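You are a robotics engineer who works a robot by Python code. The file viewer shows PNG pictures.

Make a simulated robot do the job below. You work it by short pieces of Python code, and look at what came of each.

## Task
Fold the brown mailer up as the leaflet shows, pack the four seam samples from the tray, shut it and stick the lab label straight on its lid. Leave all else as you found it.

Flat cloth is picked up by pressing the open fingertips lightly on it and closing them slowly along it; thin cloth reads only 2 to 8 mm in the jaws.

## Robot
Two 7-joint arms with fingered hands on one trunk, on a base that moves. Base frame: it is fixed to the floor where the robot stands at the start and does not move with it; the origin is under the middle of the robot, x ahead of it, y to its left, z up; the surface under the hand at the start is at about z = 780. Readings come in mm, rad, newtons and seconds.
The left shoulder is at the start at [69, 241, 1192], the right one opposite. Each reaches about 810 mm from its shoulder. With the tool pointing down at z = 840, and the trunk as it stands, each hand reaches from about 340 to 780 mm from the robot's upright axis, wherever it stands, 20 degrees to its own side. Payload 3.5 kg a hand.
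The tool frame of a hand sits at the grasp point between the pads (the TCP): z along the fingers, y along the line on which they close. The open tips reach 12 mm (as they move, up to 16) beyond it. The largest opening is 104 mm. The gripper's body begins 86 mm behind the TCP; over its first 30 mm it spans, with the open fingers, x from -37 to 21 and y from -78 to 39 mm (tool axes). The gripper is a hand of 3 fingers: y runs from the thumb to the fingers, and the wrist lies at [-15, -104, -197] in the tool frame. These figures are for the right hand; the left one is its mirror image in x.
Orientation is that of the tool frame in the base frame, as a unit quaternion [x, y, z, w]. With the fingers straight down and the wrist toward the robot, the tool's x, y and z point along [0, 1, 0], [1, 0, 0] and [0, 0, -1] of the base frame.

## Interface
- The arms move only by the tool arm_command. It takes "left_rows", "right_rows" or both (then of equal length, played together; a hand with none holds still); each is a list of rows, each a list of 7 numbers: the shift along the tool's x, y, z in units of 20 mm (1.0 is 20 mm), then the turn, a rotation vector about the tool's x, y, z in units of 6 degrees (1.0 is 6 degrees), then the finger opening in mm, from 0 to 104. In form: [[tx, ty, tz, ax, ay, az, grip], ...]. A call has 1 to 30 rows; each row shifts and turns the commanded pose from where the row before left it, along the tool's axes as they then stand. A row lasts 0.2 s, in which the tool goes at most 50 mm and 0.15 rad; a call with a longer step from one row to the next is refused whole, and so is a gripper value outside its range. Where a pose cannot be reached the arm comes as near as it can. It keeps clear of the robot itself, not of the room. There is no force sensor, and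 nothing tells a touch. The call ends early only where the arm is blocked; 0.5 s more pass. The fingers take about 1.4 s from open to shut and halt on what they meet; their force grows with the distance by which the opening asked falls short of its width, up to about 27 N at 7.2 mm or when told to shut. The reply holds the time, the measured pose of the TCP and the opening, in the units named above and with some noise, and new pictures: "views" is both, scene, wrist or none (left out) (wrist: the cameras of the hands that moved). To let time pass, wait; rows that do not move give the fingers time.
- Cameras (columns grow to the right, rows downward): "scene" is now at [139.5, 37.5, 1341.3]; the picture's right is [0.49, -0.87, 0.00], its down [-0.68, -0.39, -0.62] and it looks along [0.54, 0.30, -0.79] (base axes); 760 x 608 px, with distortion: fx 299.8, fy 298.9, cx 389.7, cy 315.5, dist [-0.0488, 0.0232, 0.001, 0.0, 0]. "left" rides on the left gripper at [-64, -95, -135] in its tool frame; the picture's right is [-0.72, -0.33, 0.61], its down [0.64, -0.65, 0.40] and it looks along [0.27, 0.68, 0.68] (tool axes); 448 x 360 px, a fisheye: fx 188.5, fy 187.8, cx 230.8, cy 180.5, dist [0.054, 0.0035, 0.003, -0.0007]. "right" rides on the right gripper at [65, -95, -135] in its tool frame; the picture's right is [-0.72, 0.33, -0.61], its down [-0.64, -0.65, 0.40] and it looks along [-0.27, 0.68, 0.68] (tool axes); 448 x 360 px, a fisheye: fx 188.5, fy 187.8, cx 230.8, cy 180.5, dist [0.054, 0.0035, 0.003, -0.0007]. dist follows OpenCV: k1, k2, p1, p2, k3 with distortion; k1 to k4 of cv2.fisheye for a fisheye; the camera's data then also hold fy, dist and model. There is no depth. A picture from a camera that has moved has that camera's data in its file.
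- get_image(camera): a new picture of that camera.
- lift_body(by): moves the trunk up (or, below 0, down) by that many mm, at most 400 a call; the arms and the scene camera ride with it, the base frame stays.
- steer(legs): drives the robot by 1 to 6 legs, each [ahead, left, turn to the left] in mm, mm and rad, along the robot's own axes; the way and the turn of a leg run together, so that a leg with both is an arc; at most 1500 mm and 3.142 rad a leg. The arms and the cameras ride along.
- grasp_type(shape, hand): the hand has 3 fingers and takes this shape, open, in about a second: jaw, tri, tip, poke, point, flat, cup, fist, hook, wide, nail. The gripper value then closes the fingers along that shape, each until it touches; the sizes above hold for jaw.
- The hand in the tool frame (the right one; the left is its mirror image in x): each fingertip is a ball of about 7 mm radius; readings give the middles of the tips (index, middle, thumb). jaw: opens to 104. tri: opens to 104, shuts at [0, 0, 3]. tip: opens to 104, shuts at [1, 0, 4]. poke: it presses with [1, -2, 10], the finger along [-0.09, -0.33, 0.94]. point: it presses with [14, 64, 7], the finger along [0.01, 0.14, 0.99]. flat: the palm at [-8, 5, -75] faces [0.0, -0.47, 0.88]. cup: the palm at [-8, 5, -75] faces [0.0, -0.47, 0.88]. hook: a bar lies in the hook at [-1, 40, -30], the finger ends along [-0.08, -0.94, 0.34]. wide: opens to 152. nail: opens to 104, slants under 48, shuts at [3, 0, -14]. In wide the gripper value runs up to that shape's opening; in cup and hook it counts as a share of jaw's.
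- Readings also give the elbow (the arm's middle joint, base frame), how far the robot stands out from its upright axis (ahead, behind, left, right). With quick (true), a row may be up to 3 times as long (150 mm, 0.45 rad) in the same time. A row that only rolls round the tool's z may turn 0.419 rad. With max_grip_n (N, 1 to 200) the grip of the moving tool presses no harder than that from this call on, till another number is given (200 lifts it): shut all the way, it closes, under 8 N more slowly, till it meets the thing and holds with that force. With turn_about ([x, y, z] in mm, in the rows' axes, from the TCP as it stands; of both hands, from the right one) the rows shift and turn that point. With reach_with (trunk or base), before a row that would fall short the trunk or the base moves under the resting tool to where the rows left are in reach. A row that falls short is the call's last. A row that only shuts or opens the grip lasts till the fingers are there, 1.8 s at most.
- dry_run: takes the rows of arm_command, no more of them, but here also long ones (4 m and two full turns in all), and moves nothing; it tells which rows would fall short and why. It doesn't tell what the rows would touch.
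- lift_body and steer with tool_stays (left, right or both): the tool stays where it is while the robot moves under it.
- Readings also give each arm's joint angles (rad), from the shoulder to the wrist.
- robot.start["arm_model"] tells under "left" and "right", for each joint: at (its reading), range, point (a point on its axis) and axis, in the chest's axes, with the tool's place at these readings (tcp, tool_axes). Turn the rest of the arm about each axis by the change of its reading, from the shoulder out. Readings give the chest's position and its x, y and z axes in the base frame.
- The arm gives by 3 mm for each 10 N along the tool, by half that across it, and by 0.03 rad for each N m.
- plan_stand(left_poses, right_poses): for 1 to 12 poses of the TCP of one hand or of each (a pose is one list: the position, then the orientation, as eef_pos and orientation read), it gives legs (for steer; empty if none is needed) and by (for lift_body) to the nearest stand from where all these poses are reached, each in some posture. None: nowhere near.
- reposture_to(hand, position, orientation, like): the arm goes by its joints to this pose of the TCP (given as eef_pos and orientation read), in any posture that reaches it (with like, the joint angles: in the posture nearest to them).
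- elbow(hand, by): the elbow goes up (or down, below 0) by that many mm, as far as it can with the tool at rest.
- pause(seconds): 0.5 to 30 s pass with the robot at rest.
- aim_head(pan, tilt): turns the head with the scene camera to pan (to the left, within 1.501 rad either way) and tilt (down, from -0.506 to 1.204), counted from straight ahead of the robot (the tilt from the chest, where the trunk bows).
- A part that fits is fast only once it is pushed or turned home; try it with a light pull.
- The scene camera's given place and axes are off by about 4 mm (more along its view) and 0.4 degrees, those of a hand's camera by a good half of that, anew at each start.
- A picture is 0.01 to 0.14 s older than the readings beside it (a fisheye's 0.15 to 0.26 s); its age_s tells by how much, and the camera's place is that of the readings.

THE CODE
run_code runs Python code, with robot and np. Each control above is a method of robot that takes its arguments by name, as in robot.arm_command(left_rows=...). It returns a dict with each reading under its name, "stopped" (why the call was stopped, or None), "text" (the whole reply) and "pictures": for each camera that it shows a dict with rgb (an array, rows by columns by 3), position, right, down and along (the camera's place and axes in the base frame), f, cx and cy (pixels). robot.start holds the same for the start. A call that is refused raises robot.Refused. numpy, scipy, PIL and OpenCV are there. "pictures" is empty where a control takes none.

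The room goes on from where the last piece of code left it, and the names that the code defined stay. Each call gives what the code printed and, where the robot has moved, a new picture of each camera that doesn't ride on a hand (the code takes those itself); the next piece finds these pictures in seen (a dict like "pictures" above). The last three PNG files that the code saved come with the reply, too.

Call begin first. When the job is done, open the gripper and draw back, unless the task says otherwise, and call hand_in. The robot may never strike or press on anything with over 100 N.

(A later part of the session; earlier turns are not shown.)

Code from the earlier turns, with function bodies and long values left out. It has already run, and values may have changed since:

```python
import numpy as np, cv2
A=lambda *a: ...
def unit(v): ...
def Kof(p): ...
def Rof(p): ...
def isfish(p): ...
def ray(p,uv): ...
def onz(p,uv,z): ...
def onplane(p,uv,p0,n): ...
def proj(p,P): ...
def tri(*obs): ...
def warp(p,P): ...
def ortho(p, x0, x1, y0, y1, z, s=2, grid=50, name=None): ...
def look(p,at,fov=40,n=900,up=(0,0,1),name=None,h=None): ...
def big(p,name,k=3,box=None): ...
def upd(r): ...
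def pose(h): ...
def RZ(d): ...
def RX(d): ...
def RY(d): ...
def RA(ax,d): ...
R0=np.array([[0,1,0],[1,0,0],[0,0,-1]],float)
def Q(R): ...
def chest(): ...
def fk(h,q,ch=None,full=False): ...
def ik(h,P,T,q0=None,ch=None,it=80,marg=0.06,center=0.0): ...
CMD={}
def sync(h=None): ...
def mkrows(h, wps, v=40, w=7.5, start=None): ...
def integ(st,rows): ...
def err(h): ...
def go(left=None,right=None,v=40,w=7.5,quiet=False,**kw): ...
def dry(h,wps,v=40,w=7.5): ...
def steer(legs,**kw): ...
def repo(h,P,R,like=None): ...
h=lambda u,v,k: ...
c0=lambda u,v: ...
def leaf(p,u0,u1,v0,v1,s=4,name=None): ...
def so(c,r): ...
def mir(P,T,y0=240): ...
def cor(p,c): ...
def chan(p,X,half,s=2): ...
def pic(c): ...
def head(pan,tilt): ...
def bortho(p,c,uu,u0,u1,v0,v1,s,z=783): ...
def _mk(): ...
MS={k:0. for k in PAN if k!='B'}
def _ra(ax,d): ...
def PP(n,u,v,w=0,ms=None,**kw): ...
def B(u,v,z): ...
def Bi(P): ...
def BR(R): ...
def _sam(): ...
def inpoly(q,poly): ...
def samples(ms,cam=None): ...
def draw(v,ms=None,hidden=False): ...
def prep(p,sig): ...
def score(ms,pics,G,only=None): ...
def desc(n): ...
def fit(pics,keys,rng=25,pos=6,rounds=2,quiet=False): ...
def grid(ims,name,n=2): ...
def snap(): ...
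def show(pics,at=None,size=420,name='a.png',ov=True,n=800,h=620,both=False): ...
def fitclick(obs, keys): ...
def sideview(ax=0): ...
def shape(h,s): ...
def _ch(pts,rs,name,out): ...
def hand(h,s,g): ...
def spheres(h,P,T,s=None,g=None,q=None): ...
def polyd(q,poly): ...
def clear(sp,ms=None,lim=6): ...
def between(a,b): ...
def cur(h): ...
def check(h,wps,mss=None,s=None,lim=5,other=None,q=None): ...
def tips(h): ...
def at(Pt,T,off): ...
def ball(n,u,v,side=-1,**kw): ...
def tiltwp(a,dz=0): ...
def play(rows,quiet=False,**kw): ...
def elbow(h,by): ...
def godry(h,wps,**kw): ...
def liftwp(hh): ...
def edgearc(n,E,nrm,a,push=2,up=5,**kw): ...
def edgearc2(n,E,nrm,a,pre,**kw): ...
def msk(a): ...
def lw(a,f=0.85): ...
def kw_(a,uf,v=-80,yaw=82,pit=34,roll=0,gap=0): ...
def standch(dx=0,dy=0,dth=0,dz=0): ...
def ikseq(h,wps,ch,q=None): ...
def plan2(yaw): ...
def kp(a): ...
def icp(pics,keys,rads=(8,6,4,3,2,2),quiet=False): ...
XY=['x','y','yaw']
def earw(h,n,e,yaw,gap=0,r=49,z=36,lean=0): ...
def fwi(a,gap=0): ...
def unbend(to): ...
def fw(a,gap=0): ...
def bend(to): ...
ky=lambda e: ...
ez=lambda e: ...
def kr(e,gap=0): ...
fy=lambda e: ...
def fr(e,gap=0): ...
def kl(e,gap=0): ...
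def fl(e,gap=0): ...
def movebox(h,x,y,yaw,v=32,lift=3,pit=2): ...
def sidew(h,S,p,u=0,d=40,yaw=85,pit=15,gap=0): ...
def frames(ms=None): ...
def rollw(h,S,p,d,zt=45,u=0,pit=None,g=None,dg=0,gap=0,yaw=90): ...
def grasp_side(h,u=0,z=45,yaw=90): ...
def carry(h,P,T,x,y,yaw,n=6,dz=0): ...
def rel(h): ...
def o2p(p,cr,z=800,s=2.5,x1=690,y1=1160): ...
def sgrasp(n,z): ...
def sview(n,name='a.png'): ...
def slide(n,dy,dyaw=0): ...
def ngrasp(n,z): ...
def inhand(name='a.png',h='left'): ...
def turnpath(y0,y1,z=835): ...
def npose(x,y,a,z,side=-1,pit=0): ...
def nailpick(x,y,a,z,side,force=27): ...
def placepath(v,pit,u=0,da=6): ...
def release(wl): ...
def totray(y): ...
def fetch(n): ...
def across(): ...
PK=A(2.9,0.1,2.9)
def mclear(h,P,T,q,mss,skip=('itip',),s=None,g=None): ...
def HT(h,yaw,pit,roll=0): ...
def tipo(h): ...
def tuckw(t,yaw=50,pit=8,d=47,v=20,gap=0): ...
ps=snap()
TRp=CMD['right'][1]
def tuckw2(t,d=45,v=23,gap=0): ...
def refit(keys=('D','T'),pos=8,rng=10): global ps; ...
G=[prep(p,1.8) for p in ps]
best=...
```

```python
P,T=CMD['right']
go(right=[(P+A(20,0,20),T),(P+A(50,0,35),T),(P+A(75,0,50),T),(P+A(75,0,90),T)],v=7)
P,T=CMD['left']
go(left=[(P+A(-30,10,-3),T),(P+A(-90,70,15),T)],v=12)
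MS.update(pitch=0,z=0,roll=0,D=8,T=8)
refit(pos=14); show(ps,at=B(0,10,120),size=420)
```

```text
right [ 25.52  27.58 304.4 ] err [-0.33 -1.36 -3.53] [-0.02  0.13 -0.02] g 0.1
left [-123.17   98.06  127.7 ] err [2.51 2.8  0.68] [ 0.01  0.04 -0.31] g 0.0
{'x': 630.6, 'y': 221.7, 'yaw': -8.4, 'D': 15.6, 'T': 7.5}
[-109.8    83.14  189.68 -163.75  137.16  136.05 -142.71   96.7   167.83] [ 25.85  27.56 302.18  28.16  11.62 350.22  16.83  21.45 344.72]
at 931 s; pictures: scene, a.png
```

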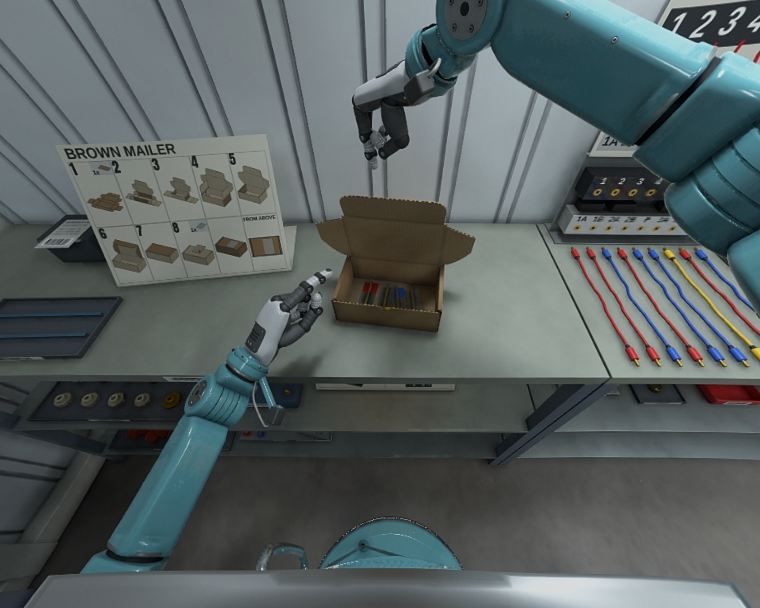

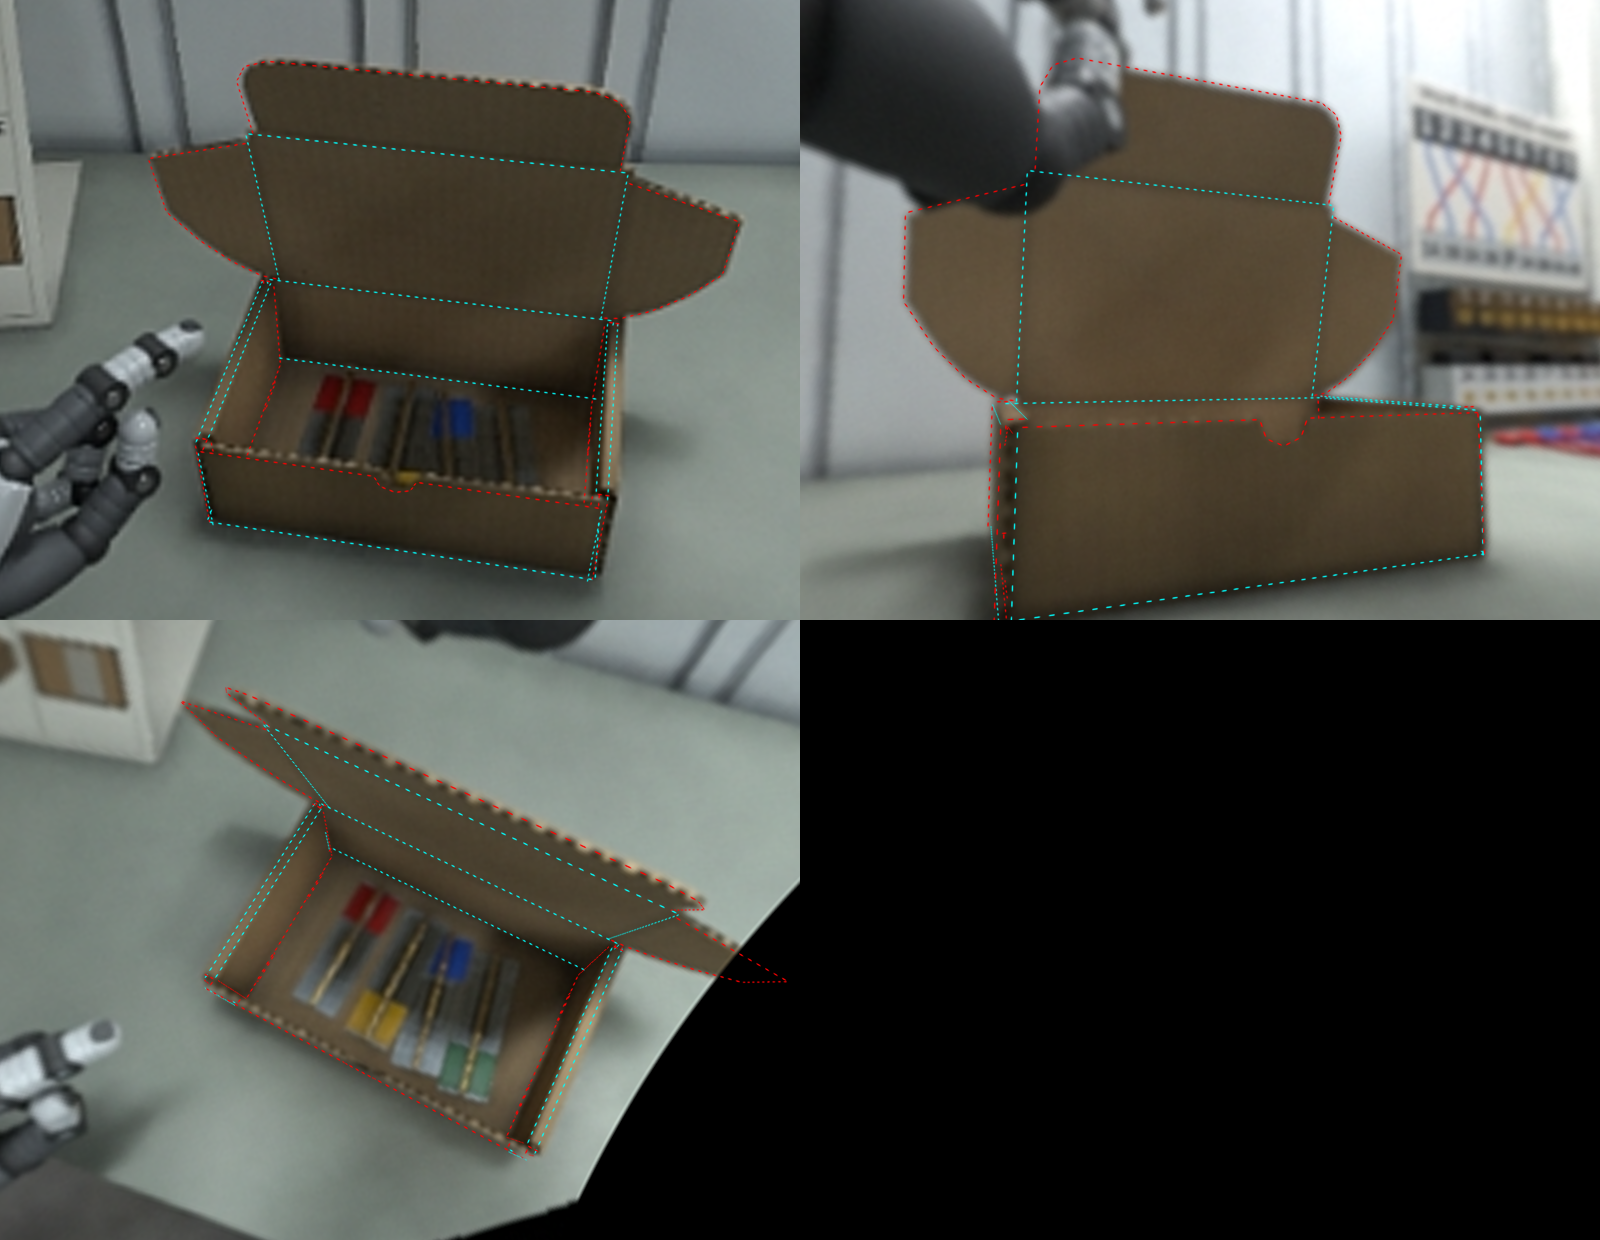

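```python
P,T=CMD['right']
go(right=[(P+A(-120,-120,0),T),(B(-110,-190,160),HT('right',70,0))],left=[(B(-150,230,150),HT('left',55,35)),(B(-110,190,160),HT('left',70,0))],quiet=True)
shape('left','jaw'); shape('right','jaw')
def twopinch(u=-20,lean=20):
    o={}
    for h,s in(('left',1),('right',-1)):
        T=BR(RY(-lean)@RZ(-s*89)@R0); o[h]=(B(u,s*104.7,48),T)
    return o
def move2(x,y,yaw,u=-20,lean=20,run=True):
    o=twopinch(u,lean); up=RZ(MS['yaw'])@A(-20,0,55)
    w={h:[(o[h][0]+up,o[h][1],40),(o[h][0],o[h][1],40)] for h in o}
    c={h:carry(h,*o[h],x,y,yaw,n=8,dz=1) for h in o}
    for h in o: check(h,w[h],lim=5); print(dry(h,w[h]+c[h])[:40])
    if not run: return
    go(**w,v=25)
    go(**{h:[(o[h][0],o[h][1],4,4),(o[h][0],o[h][1],4,3)] for h in o},max_grip_n=12)
    go(**c); MS.update(x=x,y=y,yaw=yaw)
    def rel(h): 
        P,T=CMD[h]; s=1 if h=='left' else -1
        return [(P,T,40,4),(P,T,40,2),(P+A(-20,0,55),T,40),(P+A(-70,s*80,90),T,40)]
    go(left=rel('left'),right=rel('right'),max_grip_n=200)
sync(); move2(550,221,0,run=False)
```

```text
left jaw 94.5 [[-5.9, 57.7, 3.0], [11.2, 50.9, 3.6], [-1.1, -53.6, 3.6]]
right jaw 96.0 [[6.2, 57.4, 2.7], [-10.4, 55.9, 5.4], [-0.3, -55.5, 2.0]]
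0  {} (181.6, 'middle', 'middle')
1  {} (199.6, 'middle', 'mtip')
every row is in reach
left fingertips at
0  {} (179.8, 'middle', 'middle')
1  {} (198.3, 'middle', 'mtip')
every row is in reach
right fingertips a
at 937 s; pictures: scene
```

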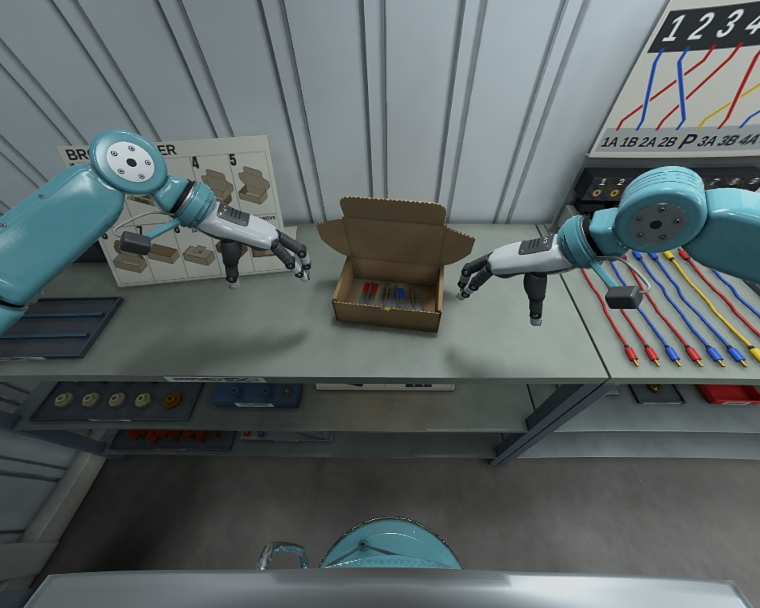

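```python
move2(550,221,0)
refit(('D','T','WL','WR'),pos=6,rng=6)
def lidframe(D=None):
    R,o=frames({**MS,'D':MS['D'] if D is None else D})['D']; return R   # columns: along the lid (r), v, inner normal
def lidpinch(h,r=106,v=85,D=None,sw=0):
    s=1 if h=='left' else -1; D=MS['D'] if D is None else D; R=lidframe(D)
    y=-R[:,2]; z=-s*R[:,1]; T=np.stack([np.cross(y,z),y,z],1)
    T=RA(y,sw*s)@T
    return PP('D',135.2+r,s*v,0,D=D)-T@A(1.2*s,0,3.5),T
for sw in (0,-20,20):
    P,T=lidpinch('left',sw=sw); print('sw',sw,T[:,2])
    wl=[(B(-20,270,170),HT('left',75,40,30),50),(P-T[:,2]*85,T,40),(P,T,40),(P,T,3)]
    q=check('left',wl,lim=6); print(q,fk('left',q,None,True)[2][3]); print(dry('left',wl)[:200])
```

```text
0  {} (181.6, 'middle', 'middle')
1  {} (199.6, 'middle', 'mtip')
every row is in reach
left fingertips at
0  {} (179.8, 'middle', 'middle')
1  {} (198.3, 'middle', 'mtip')
every row is in reach
right fingertips a
left [-19.02 106.    47.  ] err [ 1.16  1.14 -1.  ] [-0.14  0.25  0.37] g 37.6
right [ -18.6  -102.57   48.4 ] err [1.69 1.91 0.4 ] [ 0.05  0.02 -0.16] g 40.5
left [-19.94 106.77  46.2 ] err [ 0.36  2.04 -1.8 ] [-0.16  0.25  0.48] g 11.8
right [ -18.69 -102.68   47.  ] err [ 1.59  1.81 -1.  ] [-0.06  0.03 -0.18] g 13.8
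left [-115.57   90.36   48.8 ] err [-0.6  2.2 -0.2] [-0.1   0.08  0.26] g 10.0
right [ -82.92 -118.11   46.9 ] err [ 1.3  0.6 -2.1] [-0.1   0.19 -0.41] g 13.8
left [-88.9 184.1 138.8] err [ 1.1 -0.6 -0.2] [-0.22  0.19  0.24] g 39.6
right [ -90.2 -185.6  136.8] err [-0.2 -0.9 -2.2] [0.04 0.08 0.08] g 39.8
{'x': 551.7, 'y': 221.8, 'yaw': 0.1, 'D': 15.6, 'T': 7.5, 'WL': 0.0, 'WR': 1.6}
[-93.96 156.4  133.2  -78.23 156.56 139.09 -90.01 211.41 135.86] [ -95.49 -158.27  130.91  -79.56 -159.77  136.47  -91.46 -212.76  133.39]
sw 0 [ 0. -1.  0.]
0  {} (381.4, 'itip', 'middle')
1  {} (312.5, 'ttip', 'middle')
2  {} (234.2, 'ttip', 'middle')
3  {'mtip-D': -1.2, 'ttip-D': -0.3, 'itip-D': -1.3, 'index-D': 2.8, 'mtip-WL': 5.0, 'ttip-WL': 2.9, 'itip-WL': 2.4, 'index-WL': 2.7} (242.5, 'ttip', 'middle')
[ 0.66  0.64 -0.7   1.52  2.73 -0.46 -0.55] [243.78 625.33 939.05]
every row is in reach
left fingertips at the last pose, as now bent (base frame): [[620.0, 308.0, 966.0], [624.0, 308.0, 950.0], [568.0, 309.0, 947.0]]
sw -20 [-0.08 -0.94  0.33]
0  {} (381.4, 'itip', 'middle')
1  {'wrist-table': -12.0, 'forearm-table': -10.2} (312.7, 'ttip', 'middle')
2  {'palm-WL': 4.2} (234.6, 'ttip', 'middle')
3  {'mtip-D': -1.2, 'ttip-D': -0.3, 'itip-D': -1.3, 'index-D': 3.0, 'ttip-WL': 2.9, 'itip-WL': 1.5, 'palm-WL': 4.2, 'index-WL': 2.7} (242.9, 'ttip', 'middle')
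[ 0.59  0.36 -0.47  1.22  2.75 -0.85 -0.56] [245.14 553.32 899.77]
every row is in reach
left fingertips at the last pose, as now bent (base frame): [[620.0, 310.0, 966.0], [624.0, 305.0, 951.0], [568.0, 309.0, 947.0]]
sw 20 [ 0.08 -0.94 -0.33]
0  {} (381.4, 'itip', 'middle')
1  {} (305.3, 'ttip', 'middle')
2  {} (233.8, 'ttip', 'middle')
3  {'mtip-D': -1.2, 'ttip-D': -0.3, 'itip-D': -1.3, 'index-D': 2.7, 'mtip-WL': 2.3, 'ttip-WL': 3.3, 'itip-WL': 3.0, 'index-WL': 3.0} (242.1, 'ttip', 'middle')
[ 1.01  0.9  -1.16  1.77  2.35 -0.06 -0.08] [ 268.39  679.52 1021.25]
every row is in reach
left fingertips at the last pose, as now bent (base frame): [[620.0, 305.0, 966.0], [624.0, 311.0, 950.0], [568.0, 308.0, 947.0]]
at 951 s; pictures: scene
```

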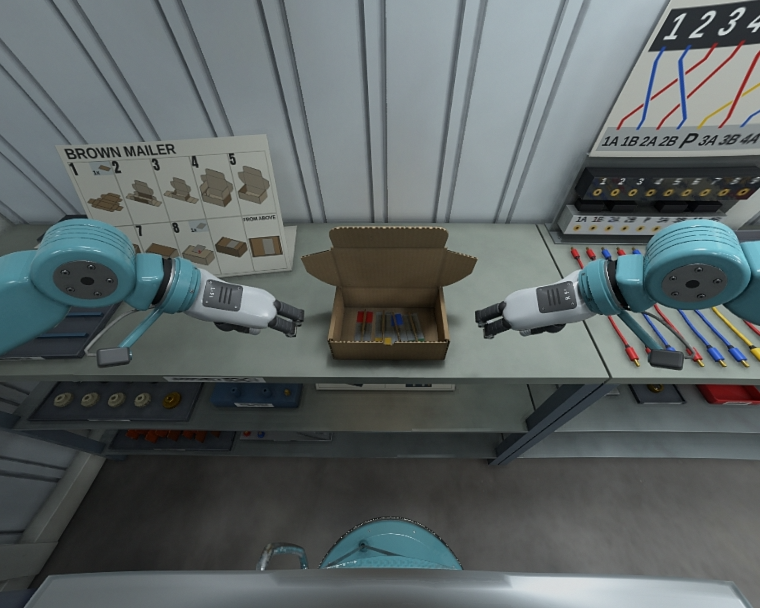

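```python
P,T=lidpinch('left',r=104,v=83,sw=10)
wl=[(B(-40,270,170),HT('left',80,40,35),50),(P-T[:,2]*90,T,44),(P,T,44)]
check('left',wl,lim=6)
go(left=wl,v=25)
print(Bi(tips('left')))
go(left=[(P,T,0,6),(P,T,0,3)],max_grip_n=200)
print(Bi(tips('left')))
wl=[lidpinch('left',r=104-dr,v=83,sw=10,D=D) for D,dr in((12,1),(8,2),(4,3),(1,4))]
go(left=wl,v=5)
MS['D']=1; refit(pos=5,rng=6)
show(ps,at=B(40,40,140),size=380)
```

```text
0  {} (377.2, 'itip', 'middle')
1  {} (312.0, 'ttip', 'middle')
2  {} (231.7, 'ttip', 'middle')
left [ 43.56  90.56 173.4 ] err [0.59 4.32 0.93] [-0.12  0.1   0.01] g 44.9
[[ 70.01  85.82 185.95]
 [ 74.42  88.93 168.68]
 [ 13.51  87.58 165.36]]
left [ 42.96  90.26 171.9 ] err [-0.01  4.02 -0.57] [-0.08  0.16  0.08] g 6.5
[[ 47.49  87.04 183.11]
 [ 52.88  89.73 162.66]
 [ 37.82  89.42 174.34]]
left [ 70.35  86.43 174.  ] err [0.68 0.19 2.34] [-0.48 -0.06  0.2 ] g 5.7
{'x': 556.2, 'y': 221.0, 'yaw': -2.3, 'D': 4.8, 'T': 7.9}
[ 69.39  85.45 179.96  70.15  90.44 163.75  57.09  88.78 175.12] [ -93.9  -161.39  131.16  -77.92 -162.26  136.73  -87.77 -215.68  133.73]
at 961 s; pictures: scene, a.png
```

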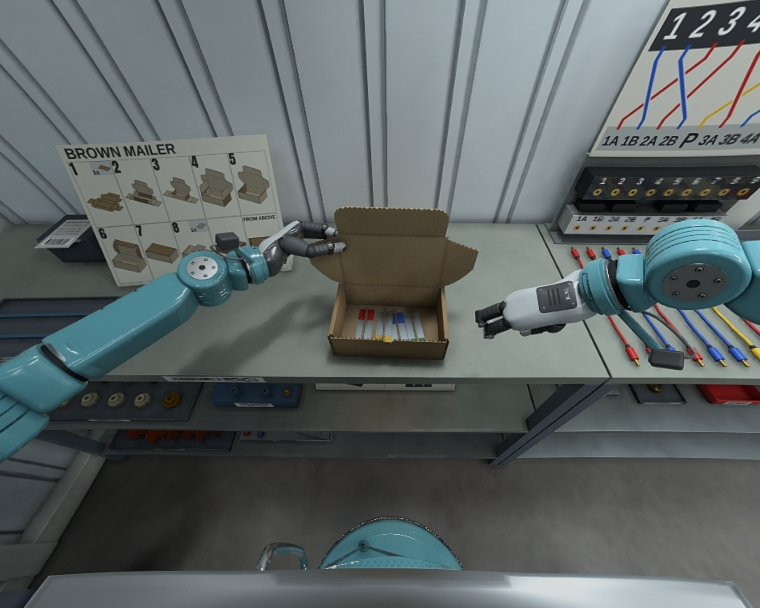

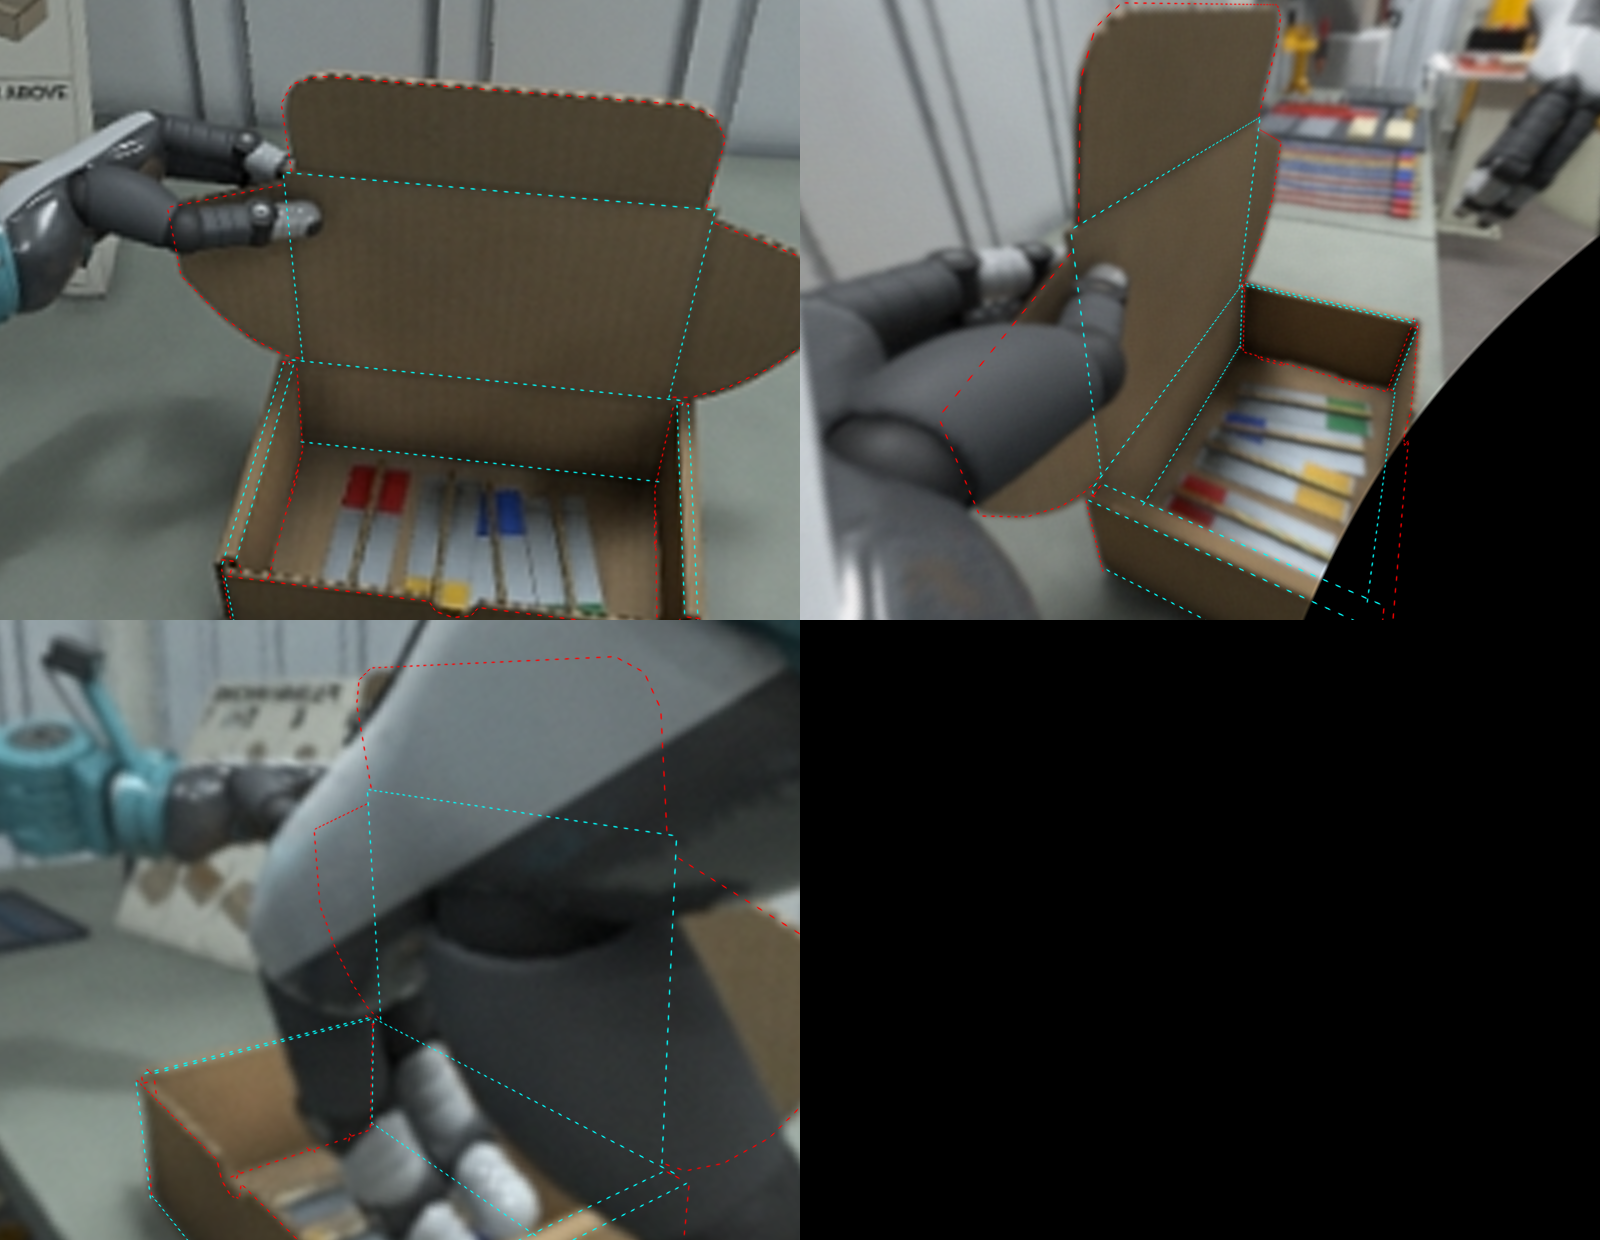

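```python
P,T=CMD['left']; go(left=[(P-A(0,0,2),T,None,2)])
go(right=[(B(-110,-190,200),HT('right',55,8))],quiet=True)
shape('right','poke'); sync('right')
def tuckw(t,yaw=50,pit=5,d=47,v=74,gap=0):
    T=HT('right',yaw,pit); return (at(PP('T',266.2+d,v,-7.5-gap,T=t),T,PK),T),dict(T=t)
sq=[tuckw(8,gap=16,d=50)]+[tuckw(t,d=d) for t,d in ((8,50),(20,49),(35,48),(50,47),(65,46),(80,45),(92,44),(103,44))]
pre=[(sq[0][0][0]+A(-130,-120,45),sq[0][0][1]),(sq[0][0][0]+A(0,0,45),sq[0][0][1])]
q=check('right',pre+[s[0] for s in sq],[{},{}]+[s[1] for s in sq],lim=6); print(q)
print(dry('right',pre+[s[0] for s in sq])[:400])
print([ (t,clear(cur('left'),{**MS,'T':t},12)) for t in (90,105)])
```

```text
left [ 62.25  89.8  173.9 ] err [0.78 0.19 4.24] [-0.48 -0.06  0.2 ] g 5.7
right poke 0.0 [[1.7, 5.5, 4.5], [-9.1, -3.0, -45.0], [10.4, 1.5, -39.1]]
0  {} (197.2, 'itip', 'ttip')
1  {} (104.5, 'itip', 'index')
2  {} (60.6, 'itip', 'itip')
3  {'itip-T': 1.1, 'index-T': 4.5} (57.6, 'itip', 'itip')
4  {'itip-T': 0.8} (56.9, 'itip', 'itip')
5  {'itip-T': 0.2} (55.4, 'itip', 'itip')
6  {'itip-T': -0.4} (50.9, 'itip', 'ttip')
7  {'itip-T': -1.1} (44.8, 'itip', 'ttip')
8  {'itip-T': -1.8} (38.3, 'itip', 'ttip')
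9  {'itip-T': -2.4} (32.7, 'itip', 'ttip')
10  {'itip-T': -2.8} (28.0, 'itip', 'ttip')
[ 1.7   0.24 -1.48  1.54  1.17 -1.01  0.55]
every row is in reach
right fingertips at the last pose, as now bent (base frame): [[581.0, 298.0, 975.0], [581.0, 281.0, 1023.0], [570.0, 297.0, 1017.0]]
[(90, {'itip-D': -2.4, 'mtip-D': -3.7, 'thumb-D': 7.7, 'ttip-D': -1.8, 'middle-D': 7.5, 'index-D': 1.0, 'itip-WL': 0.9, 'mtip-WL': 0.8, 'thumb-WL': 5.2, 'ttip-WL': 1.4, 'middle-WL': 6.6, 'index-WL': 0.9}), (105, {'itip-D': -2.4, 'mtip-D': -3.7, 'thumb-D': 7.7, 'ttip-D': -1.8, 'middle-D': 7.5, 'index-D': 1.0, 'itip-WL': 0.9, 'mtip-WL': 0.8, 'thumb-WL': 5.2, 'ttip-WL': 1.4, 'middle-WL': 6.6, 'index-WL': 0.9})]
at 966 s; pictures: scene
```

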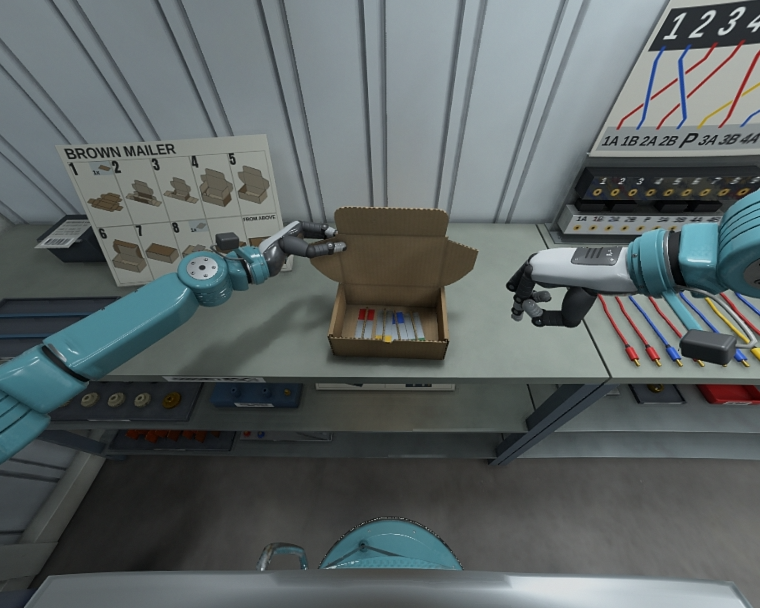

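```python
go(right=pre+[sq[0][0]],v=30)
go(right=[s[0] for s in sq[1:5]],v=7)
MS['T']=45; refit(pos=8,rng=12)
show(ps,at=B(30,30,150),size=380)
```

```text
right [ 75.34  72.4  258.7 ] err [-0.99  0.58  1.52] [ 0.08 -0.2   0.13] g 0.0
right [ 31.68  73.17 240.3 ] err [1.8  1.24 2.69] [ 0.15 -0.34  0.13] g 0.0
{'x': 558.7, 'y': 218.6, 'yaw': -1.7, 'D': 7.7, 'T': 36.3}
[ 62.45  87.62 184.32  65.68  91.37 162.48  50.77  89.25 173.23] [ 29.4   77.56 237.22  31.6   63.09 287.07  20.58  73.1  279.95]
at 972 s; pictures: scene, a.png
```

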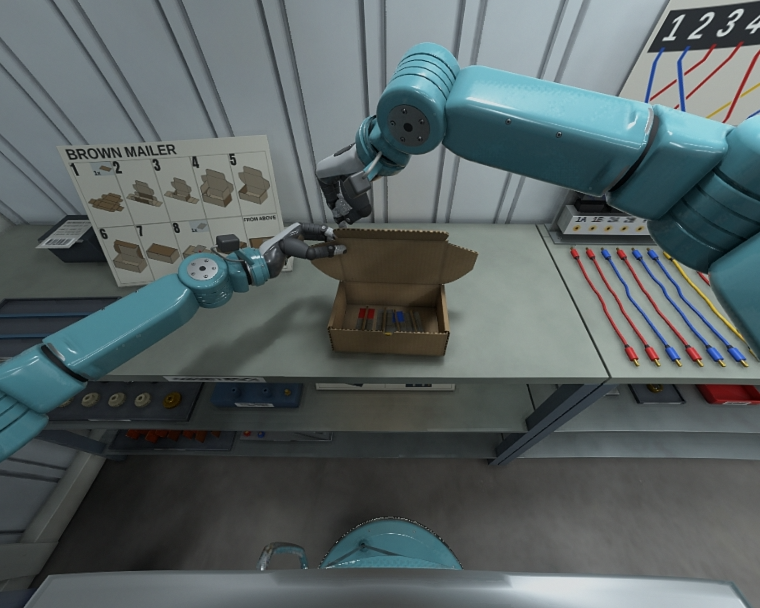

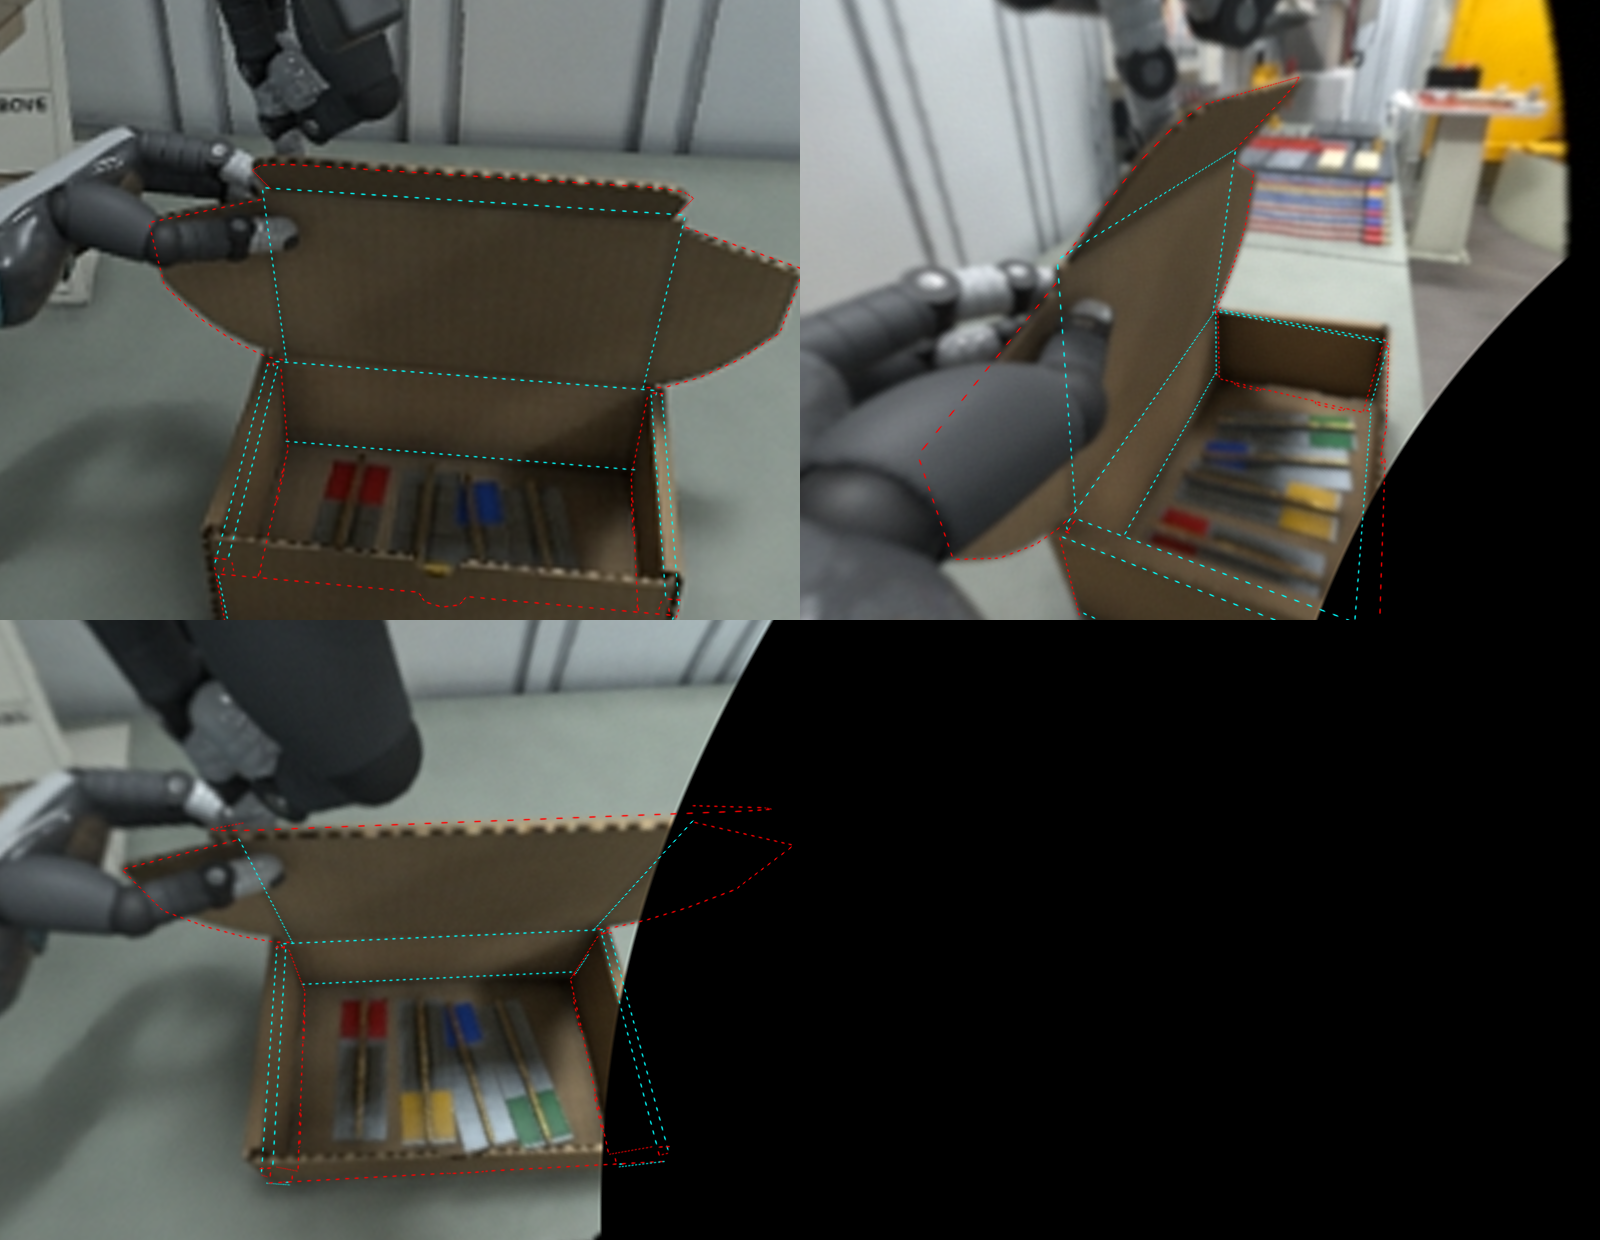

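```python
def fitpitch(keys=('D','T')):
    G=[prep(p,1.5) for p in ps]; best=None
    for pit in np.arange(-8,14,1.):
        # tilt about the rear (pit>0) or front bottom edge, lid keeps its place
        a=np.radians(pit); m=dict(MS); d=pit-MS['pitch']
        m.update(pitch=pit,z=67*abs(np.sin(a)),D=MS['D']+d*1.6)
        s=score(m,ps,G,['F','SL','SR','PL','PR','B','IL','IR'])
        if best is None or s>best[0]: best=(s,m)
    MS.update(best[1]); fit(ps,['x','y','yaw']+list(keys),rng=6,pos=4,quiet=True); icp(ps,XY+list(keys)+['pitch','z','roll'],rads=(5,4,3,2))
fitpitch()
P,T=CMD['left']; go(left=[(P+A(0,0,2.5),T,None,3)])
ps=snap(); fitpitch()
print(Bi(tips('left')).ravel(),Bi(tips('right'))[0])
show(ps,at=B(20,30,120),size=400)
```

```text
{'x': 556.7, 'y': 221.1, 'yaw': -2.2, 'D': 16.5, 'T': 30.7, 'pitch': 6.0, 'z': 5.8, 'roll': 0.2}
left [ 59.63  89.29 172.6 ] err [-1.52 -0.11  0.44] [-0.48  0.18 -0.01] g 5.7
{'x': 556.9, 'y': 222.6, 'yaw': -2.2, 'D': 16.1, 'T': 31.7, 'pitch': 5.9, 'z': 5.6, 'roll': 0.6}
[ 63.77  84.38 181.18  67.41  87.6  162.18  53.49  86.11 173.34] [ 31.14  73.94 236.82]
at 973 s; pictures: scene, a.png
```

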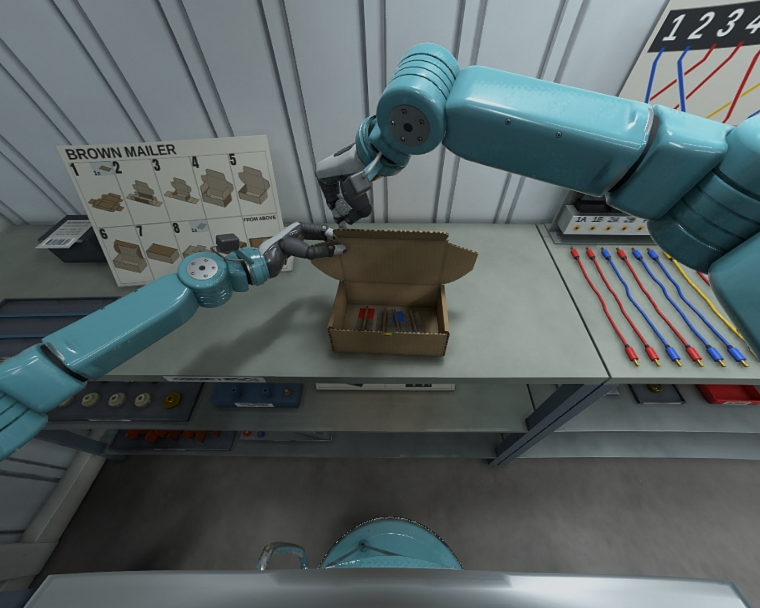

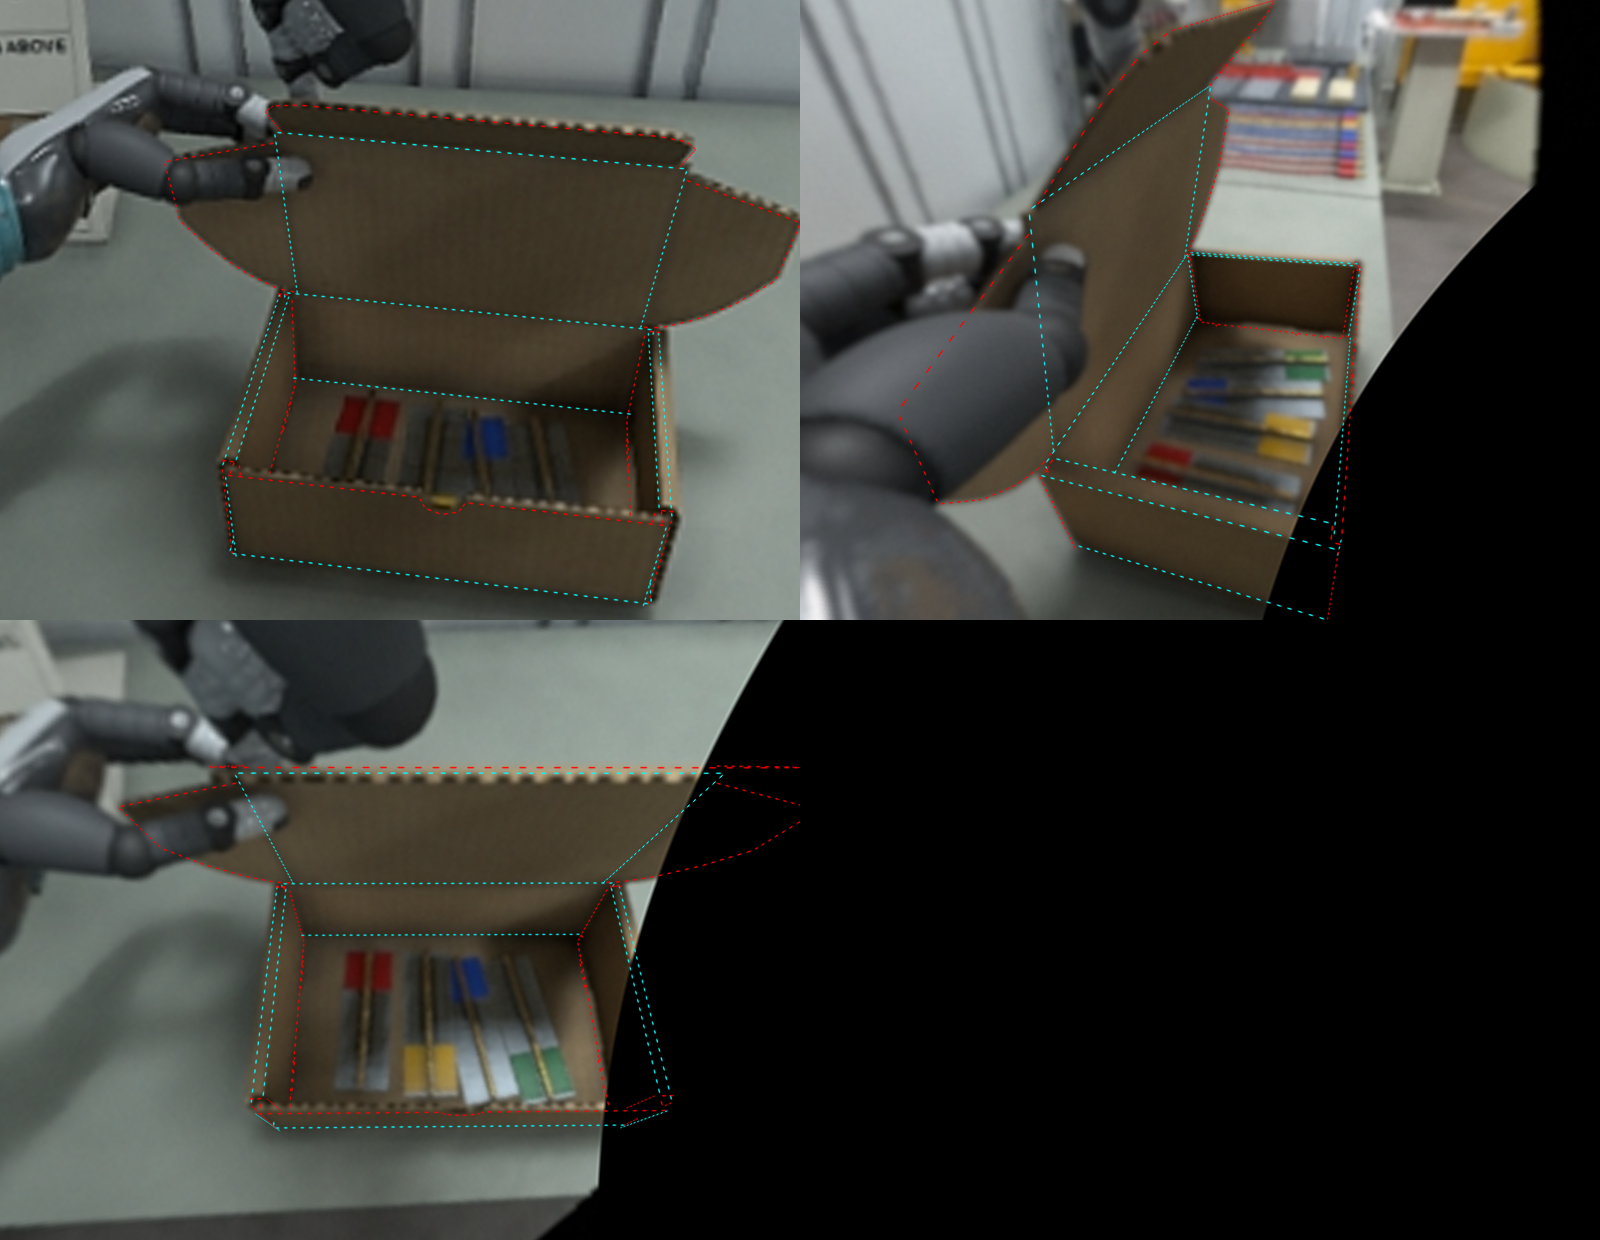

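```python
TRp=CMD['right'][1]
def tuckw2(t,d=45,v=74,gap=0): return (at(PP('T',266.2+d,v,-7.5-gap,T=t),TRp,PK)-A(1.5,0,1.5),TRp)
R,o=frames()['T']; print('contact',(tips('right')[0]-o)@R-A(266.2,0,0))
P,T=CMD['left']; go(left=[(P-A(0,0,1.2),T,None,2)])
go(right=[tuckw2(t,d) for t,d in ((42,46),(55,46),(70,45))],v=7)
MS['T']=65; ps=snap(); fitpitch()
print(Bi(tips('left')).ravel(),Bi(tips('right'))[0],err('left')[0])
show(ps,at=B(20,30,120),size=400)
```

```text
contact [45.22 76.49 -6.24]
left [ 61.69  88.77 172.8 ] err [0.78 0.79 1.84] [-0.42  0.14 -0.19] g 5.7
right [ 15.18  70.13 219.8 ] err [1.66 0.54 3.92] [ 0.15 -0.33 -0.08] g 0.0
{'x': 557.3, 'y': 221.7, 'yaw': -2.6, 'D': 15.0, 'T': 71.4, 'pitch': 5.9, 'z': 6.3, 'roll': 0.2}
[ 64.54  87.25 179.35  67.67  89.72 164.09  53.75  88.18 175.24] [ 14.9   73.78 215.8 ] [-0.32  0.69  3.54]
at 976 s; pictures: scene, a.png
```

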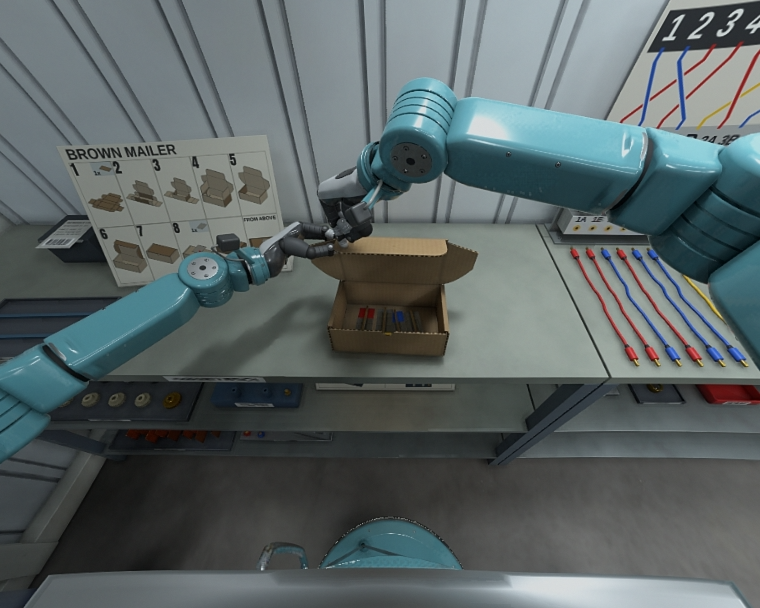

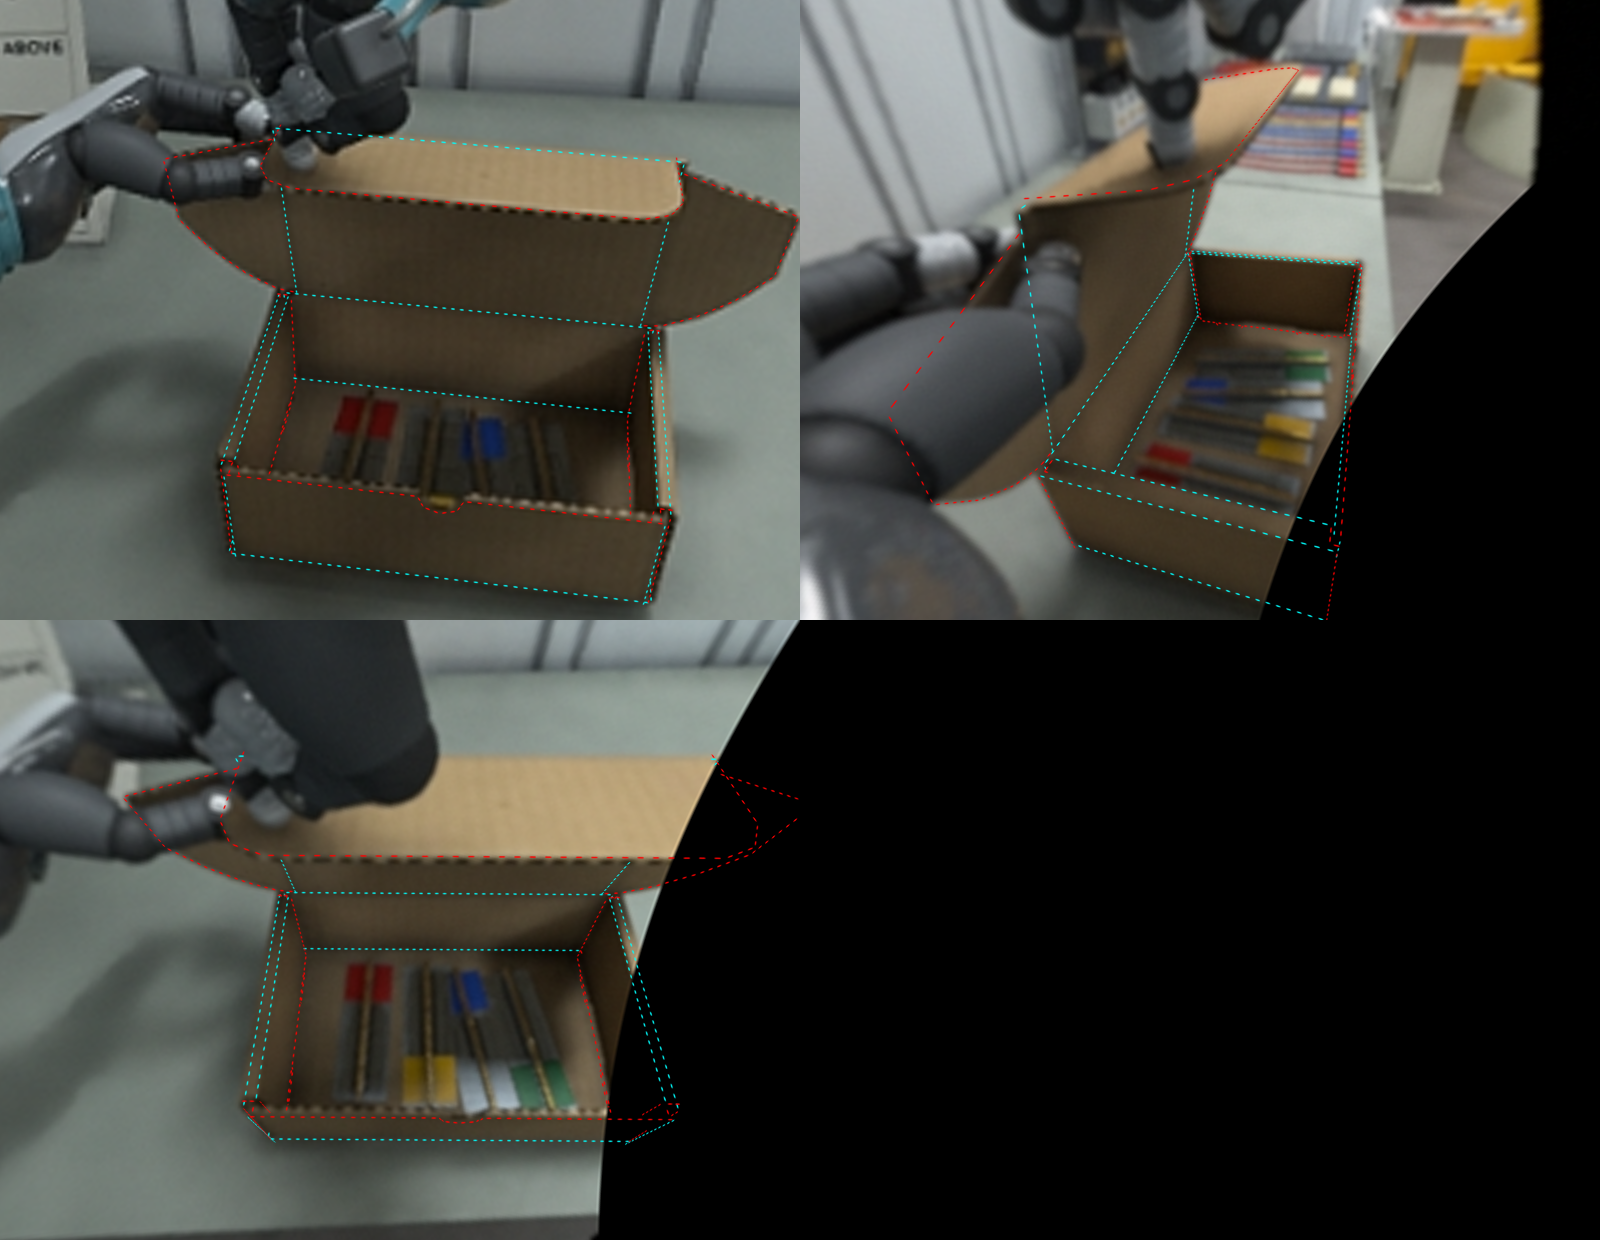

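```python
go(right=[tuckw2(t,d) for t,d in ((83,45),(95,45),(105,45))],v=7)
MS['T']=104; ps=snap(); fitpitch()
print(Bi(tips('left')).ravel(),Bi(tips('right'))[0],err('left')[0])
show(ps,at=B(20,30,120),size=400)
```

```text
right [ 15.68  70.78 193.8 ] err [ 1.4  -0.56  3.95] [ 0.   -0.4   0.02] g 0.0
{'x': 558.4, 'y': 221.8, 'yaw': -2.7, 'D': 11.9, 'T': 109.7, 'pitch': 2.8, 'z': 5.1, 'roll': 0.0}
[ 65.09  87.74 178.25  66.72  89.97 163.49  52.8   88.4  174.64] [ 14.91  73.27 189.79] [0.08 0.99 2.94]
at 978 s; pictures: scene, a.png
```

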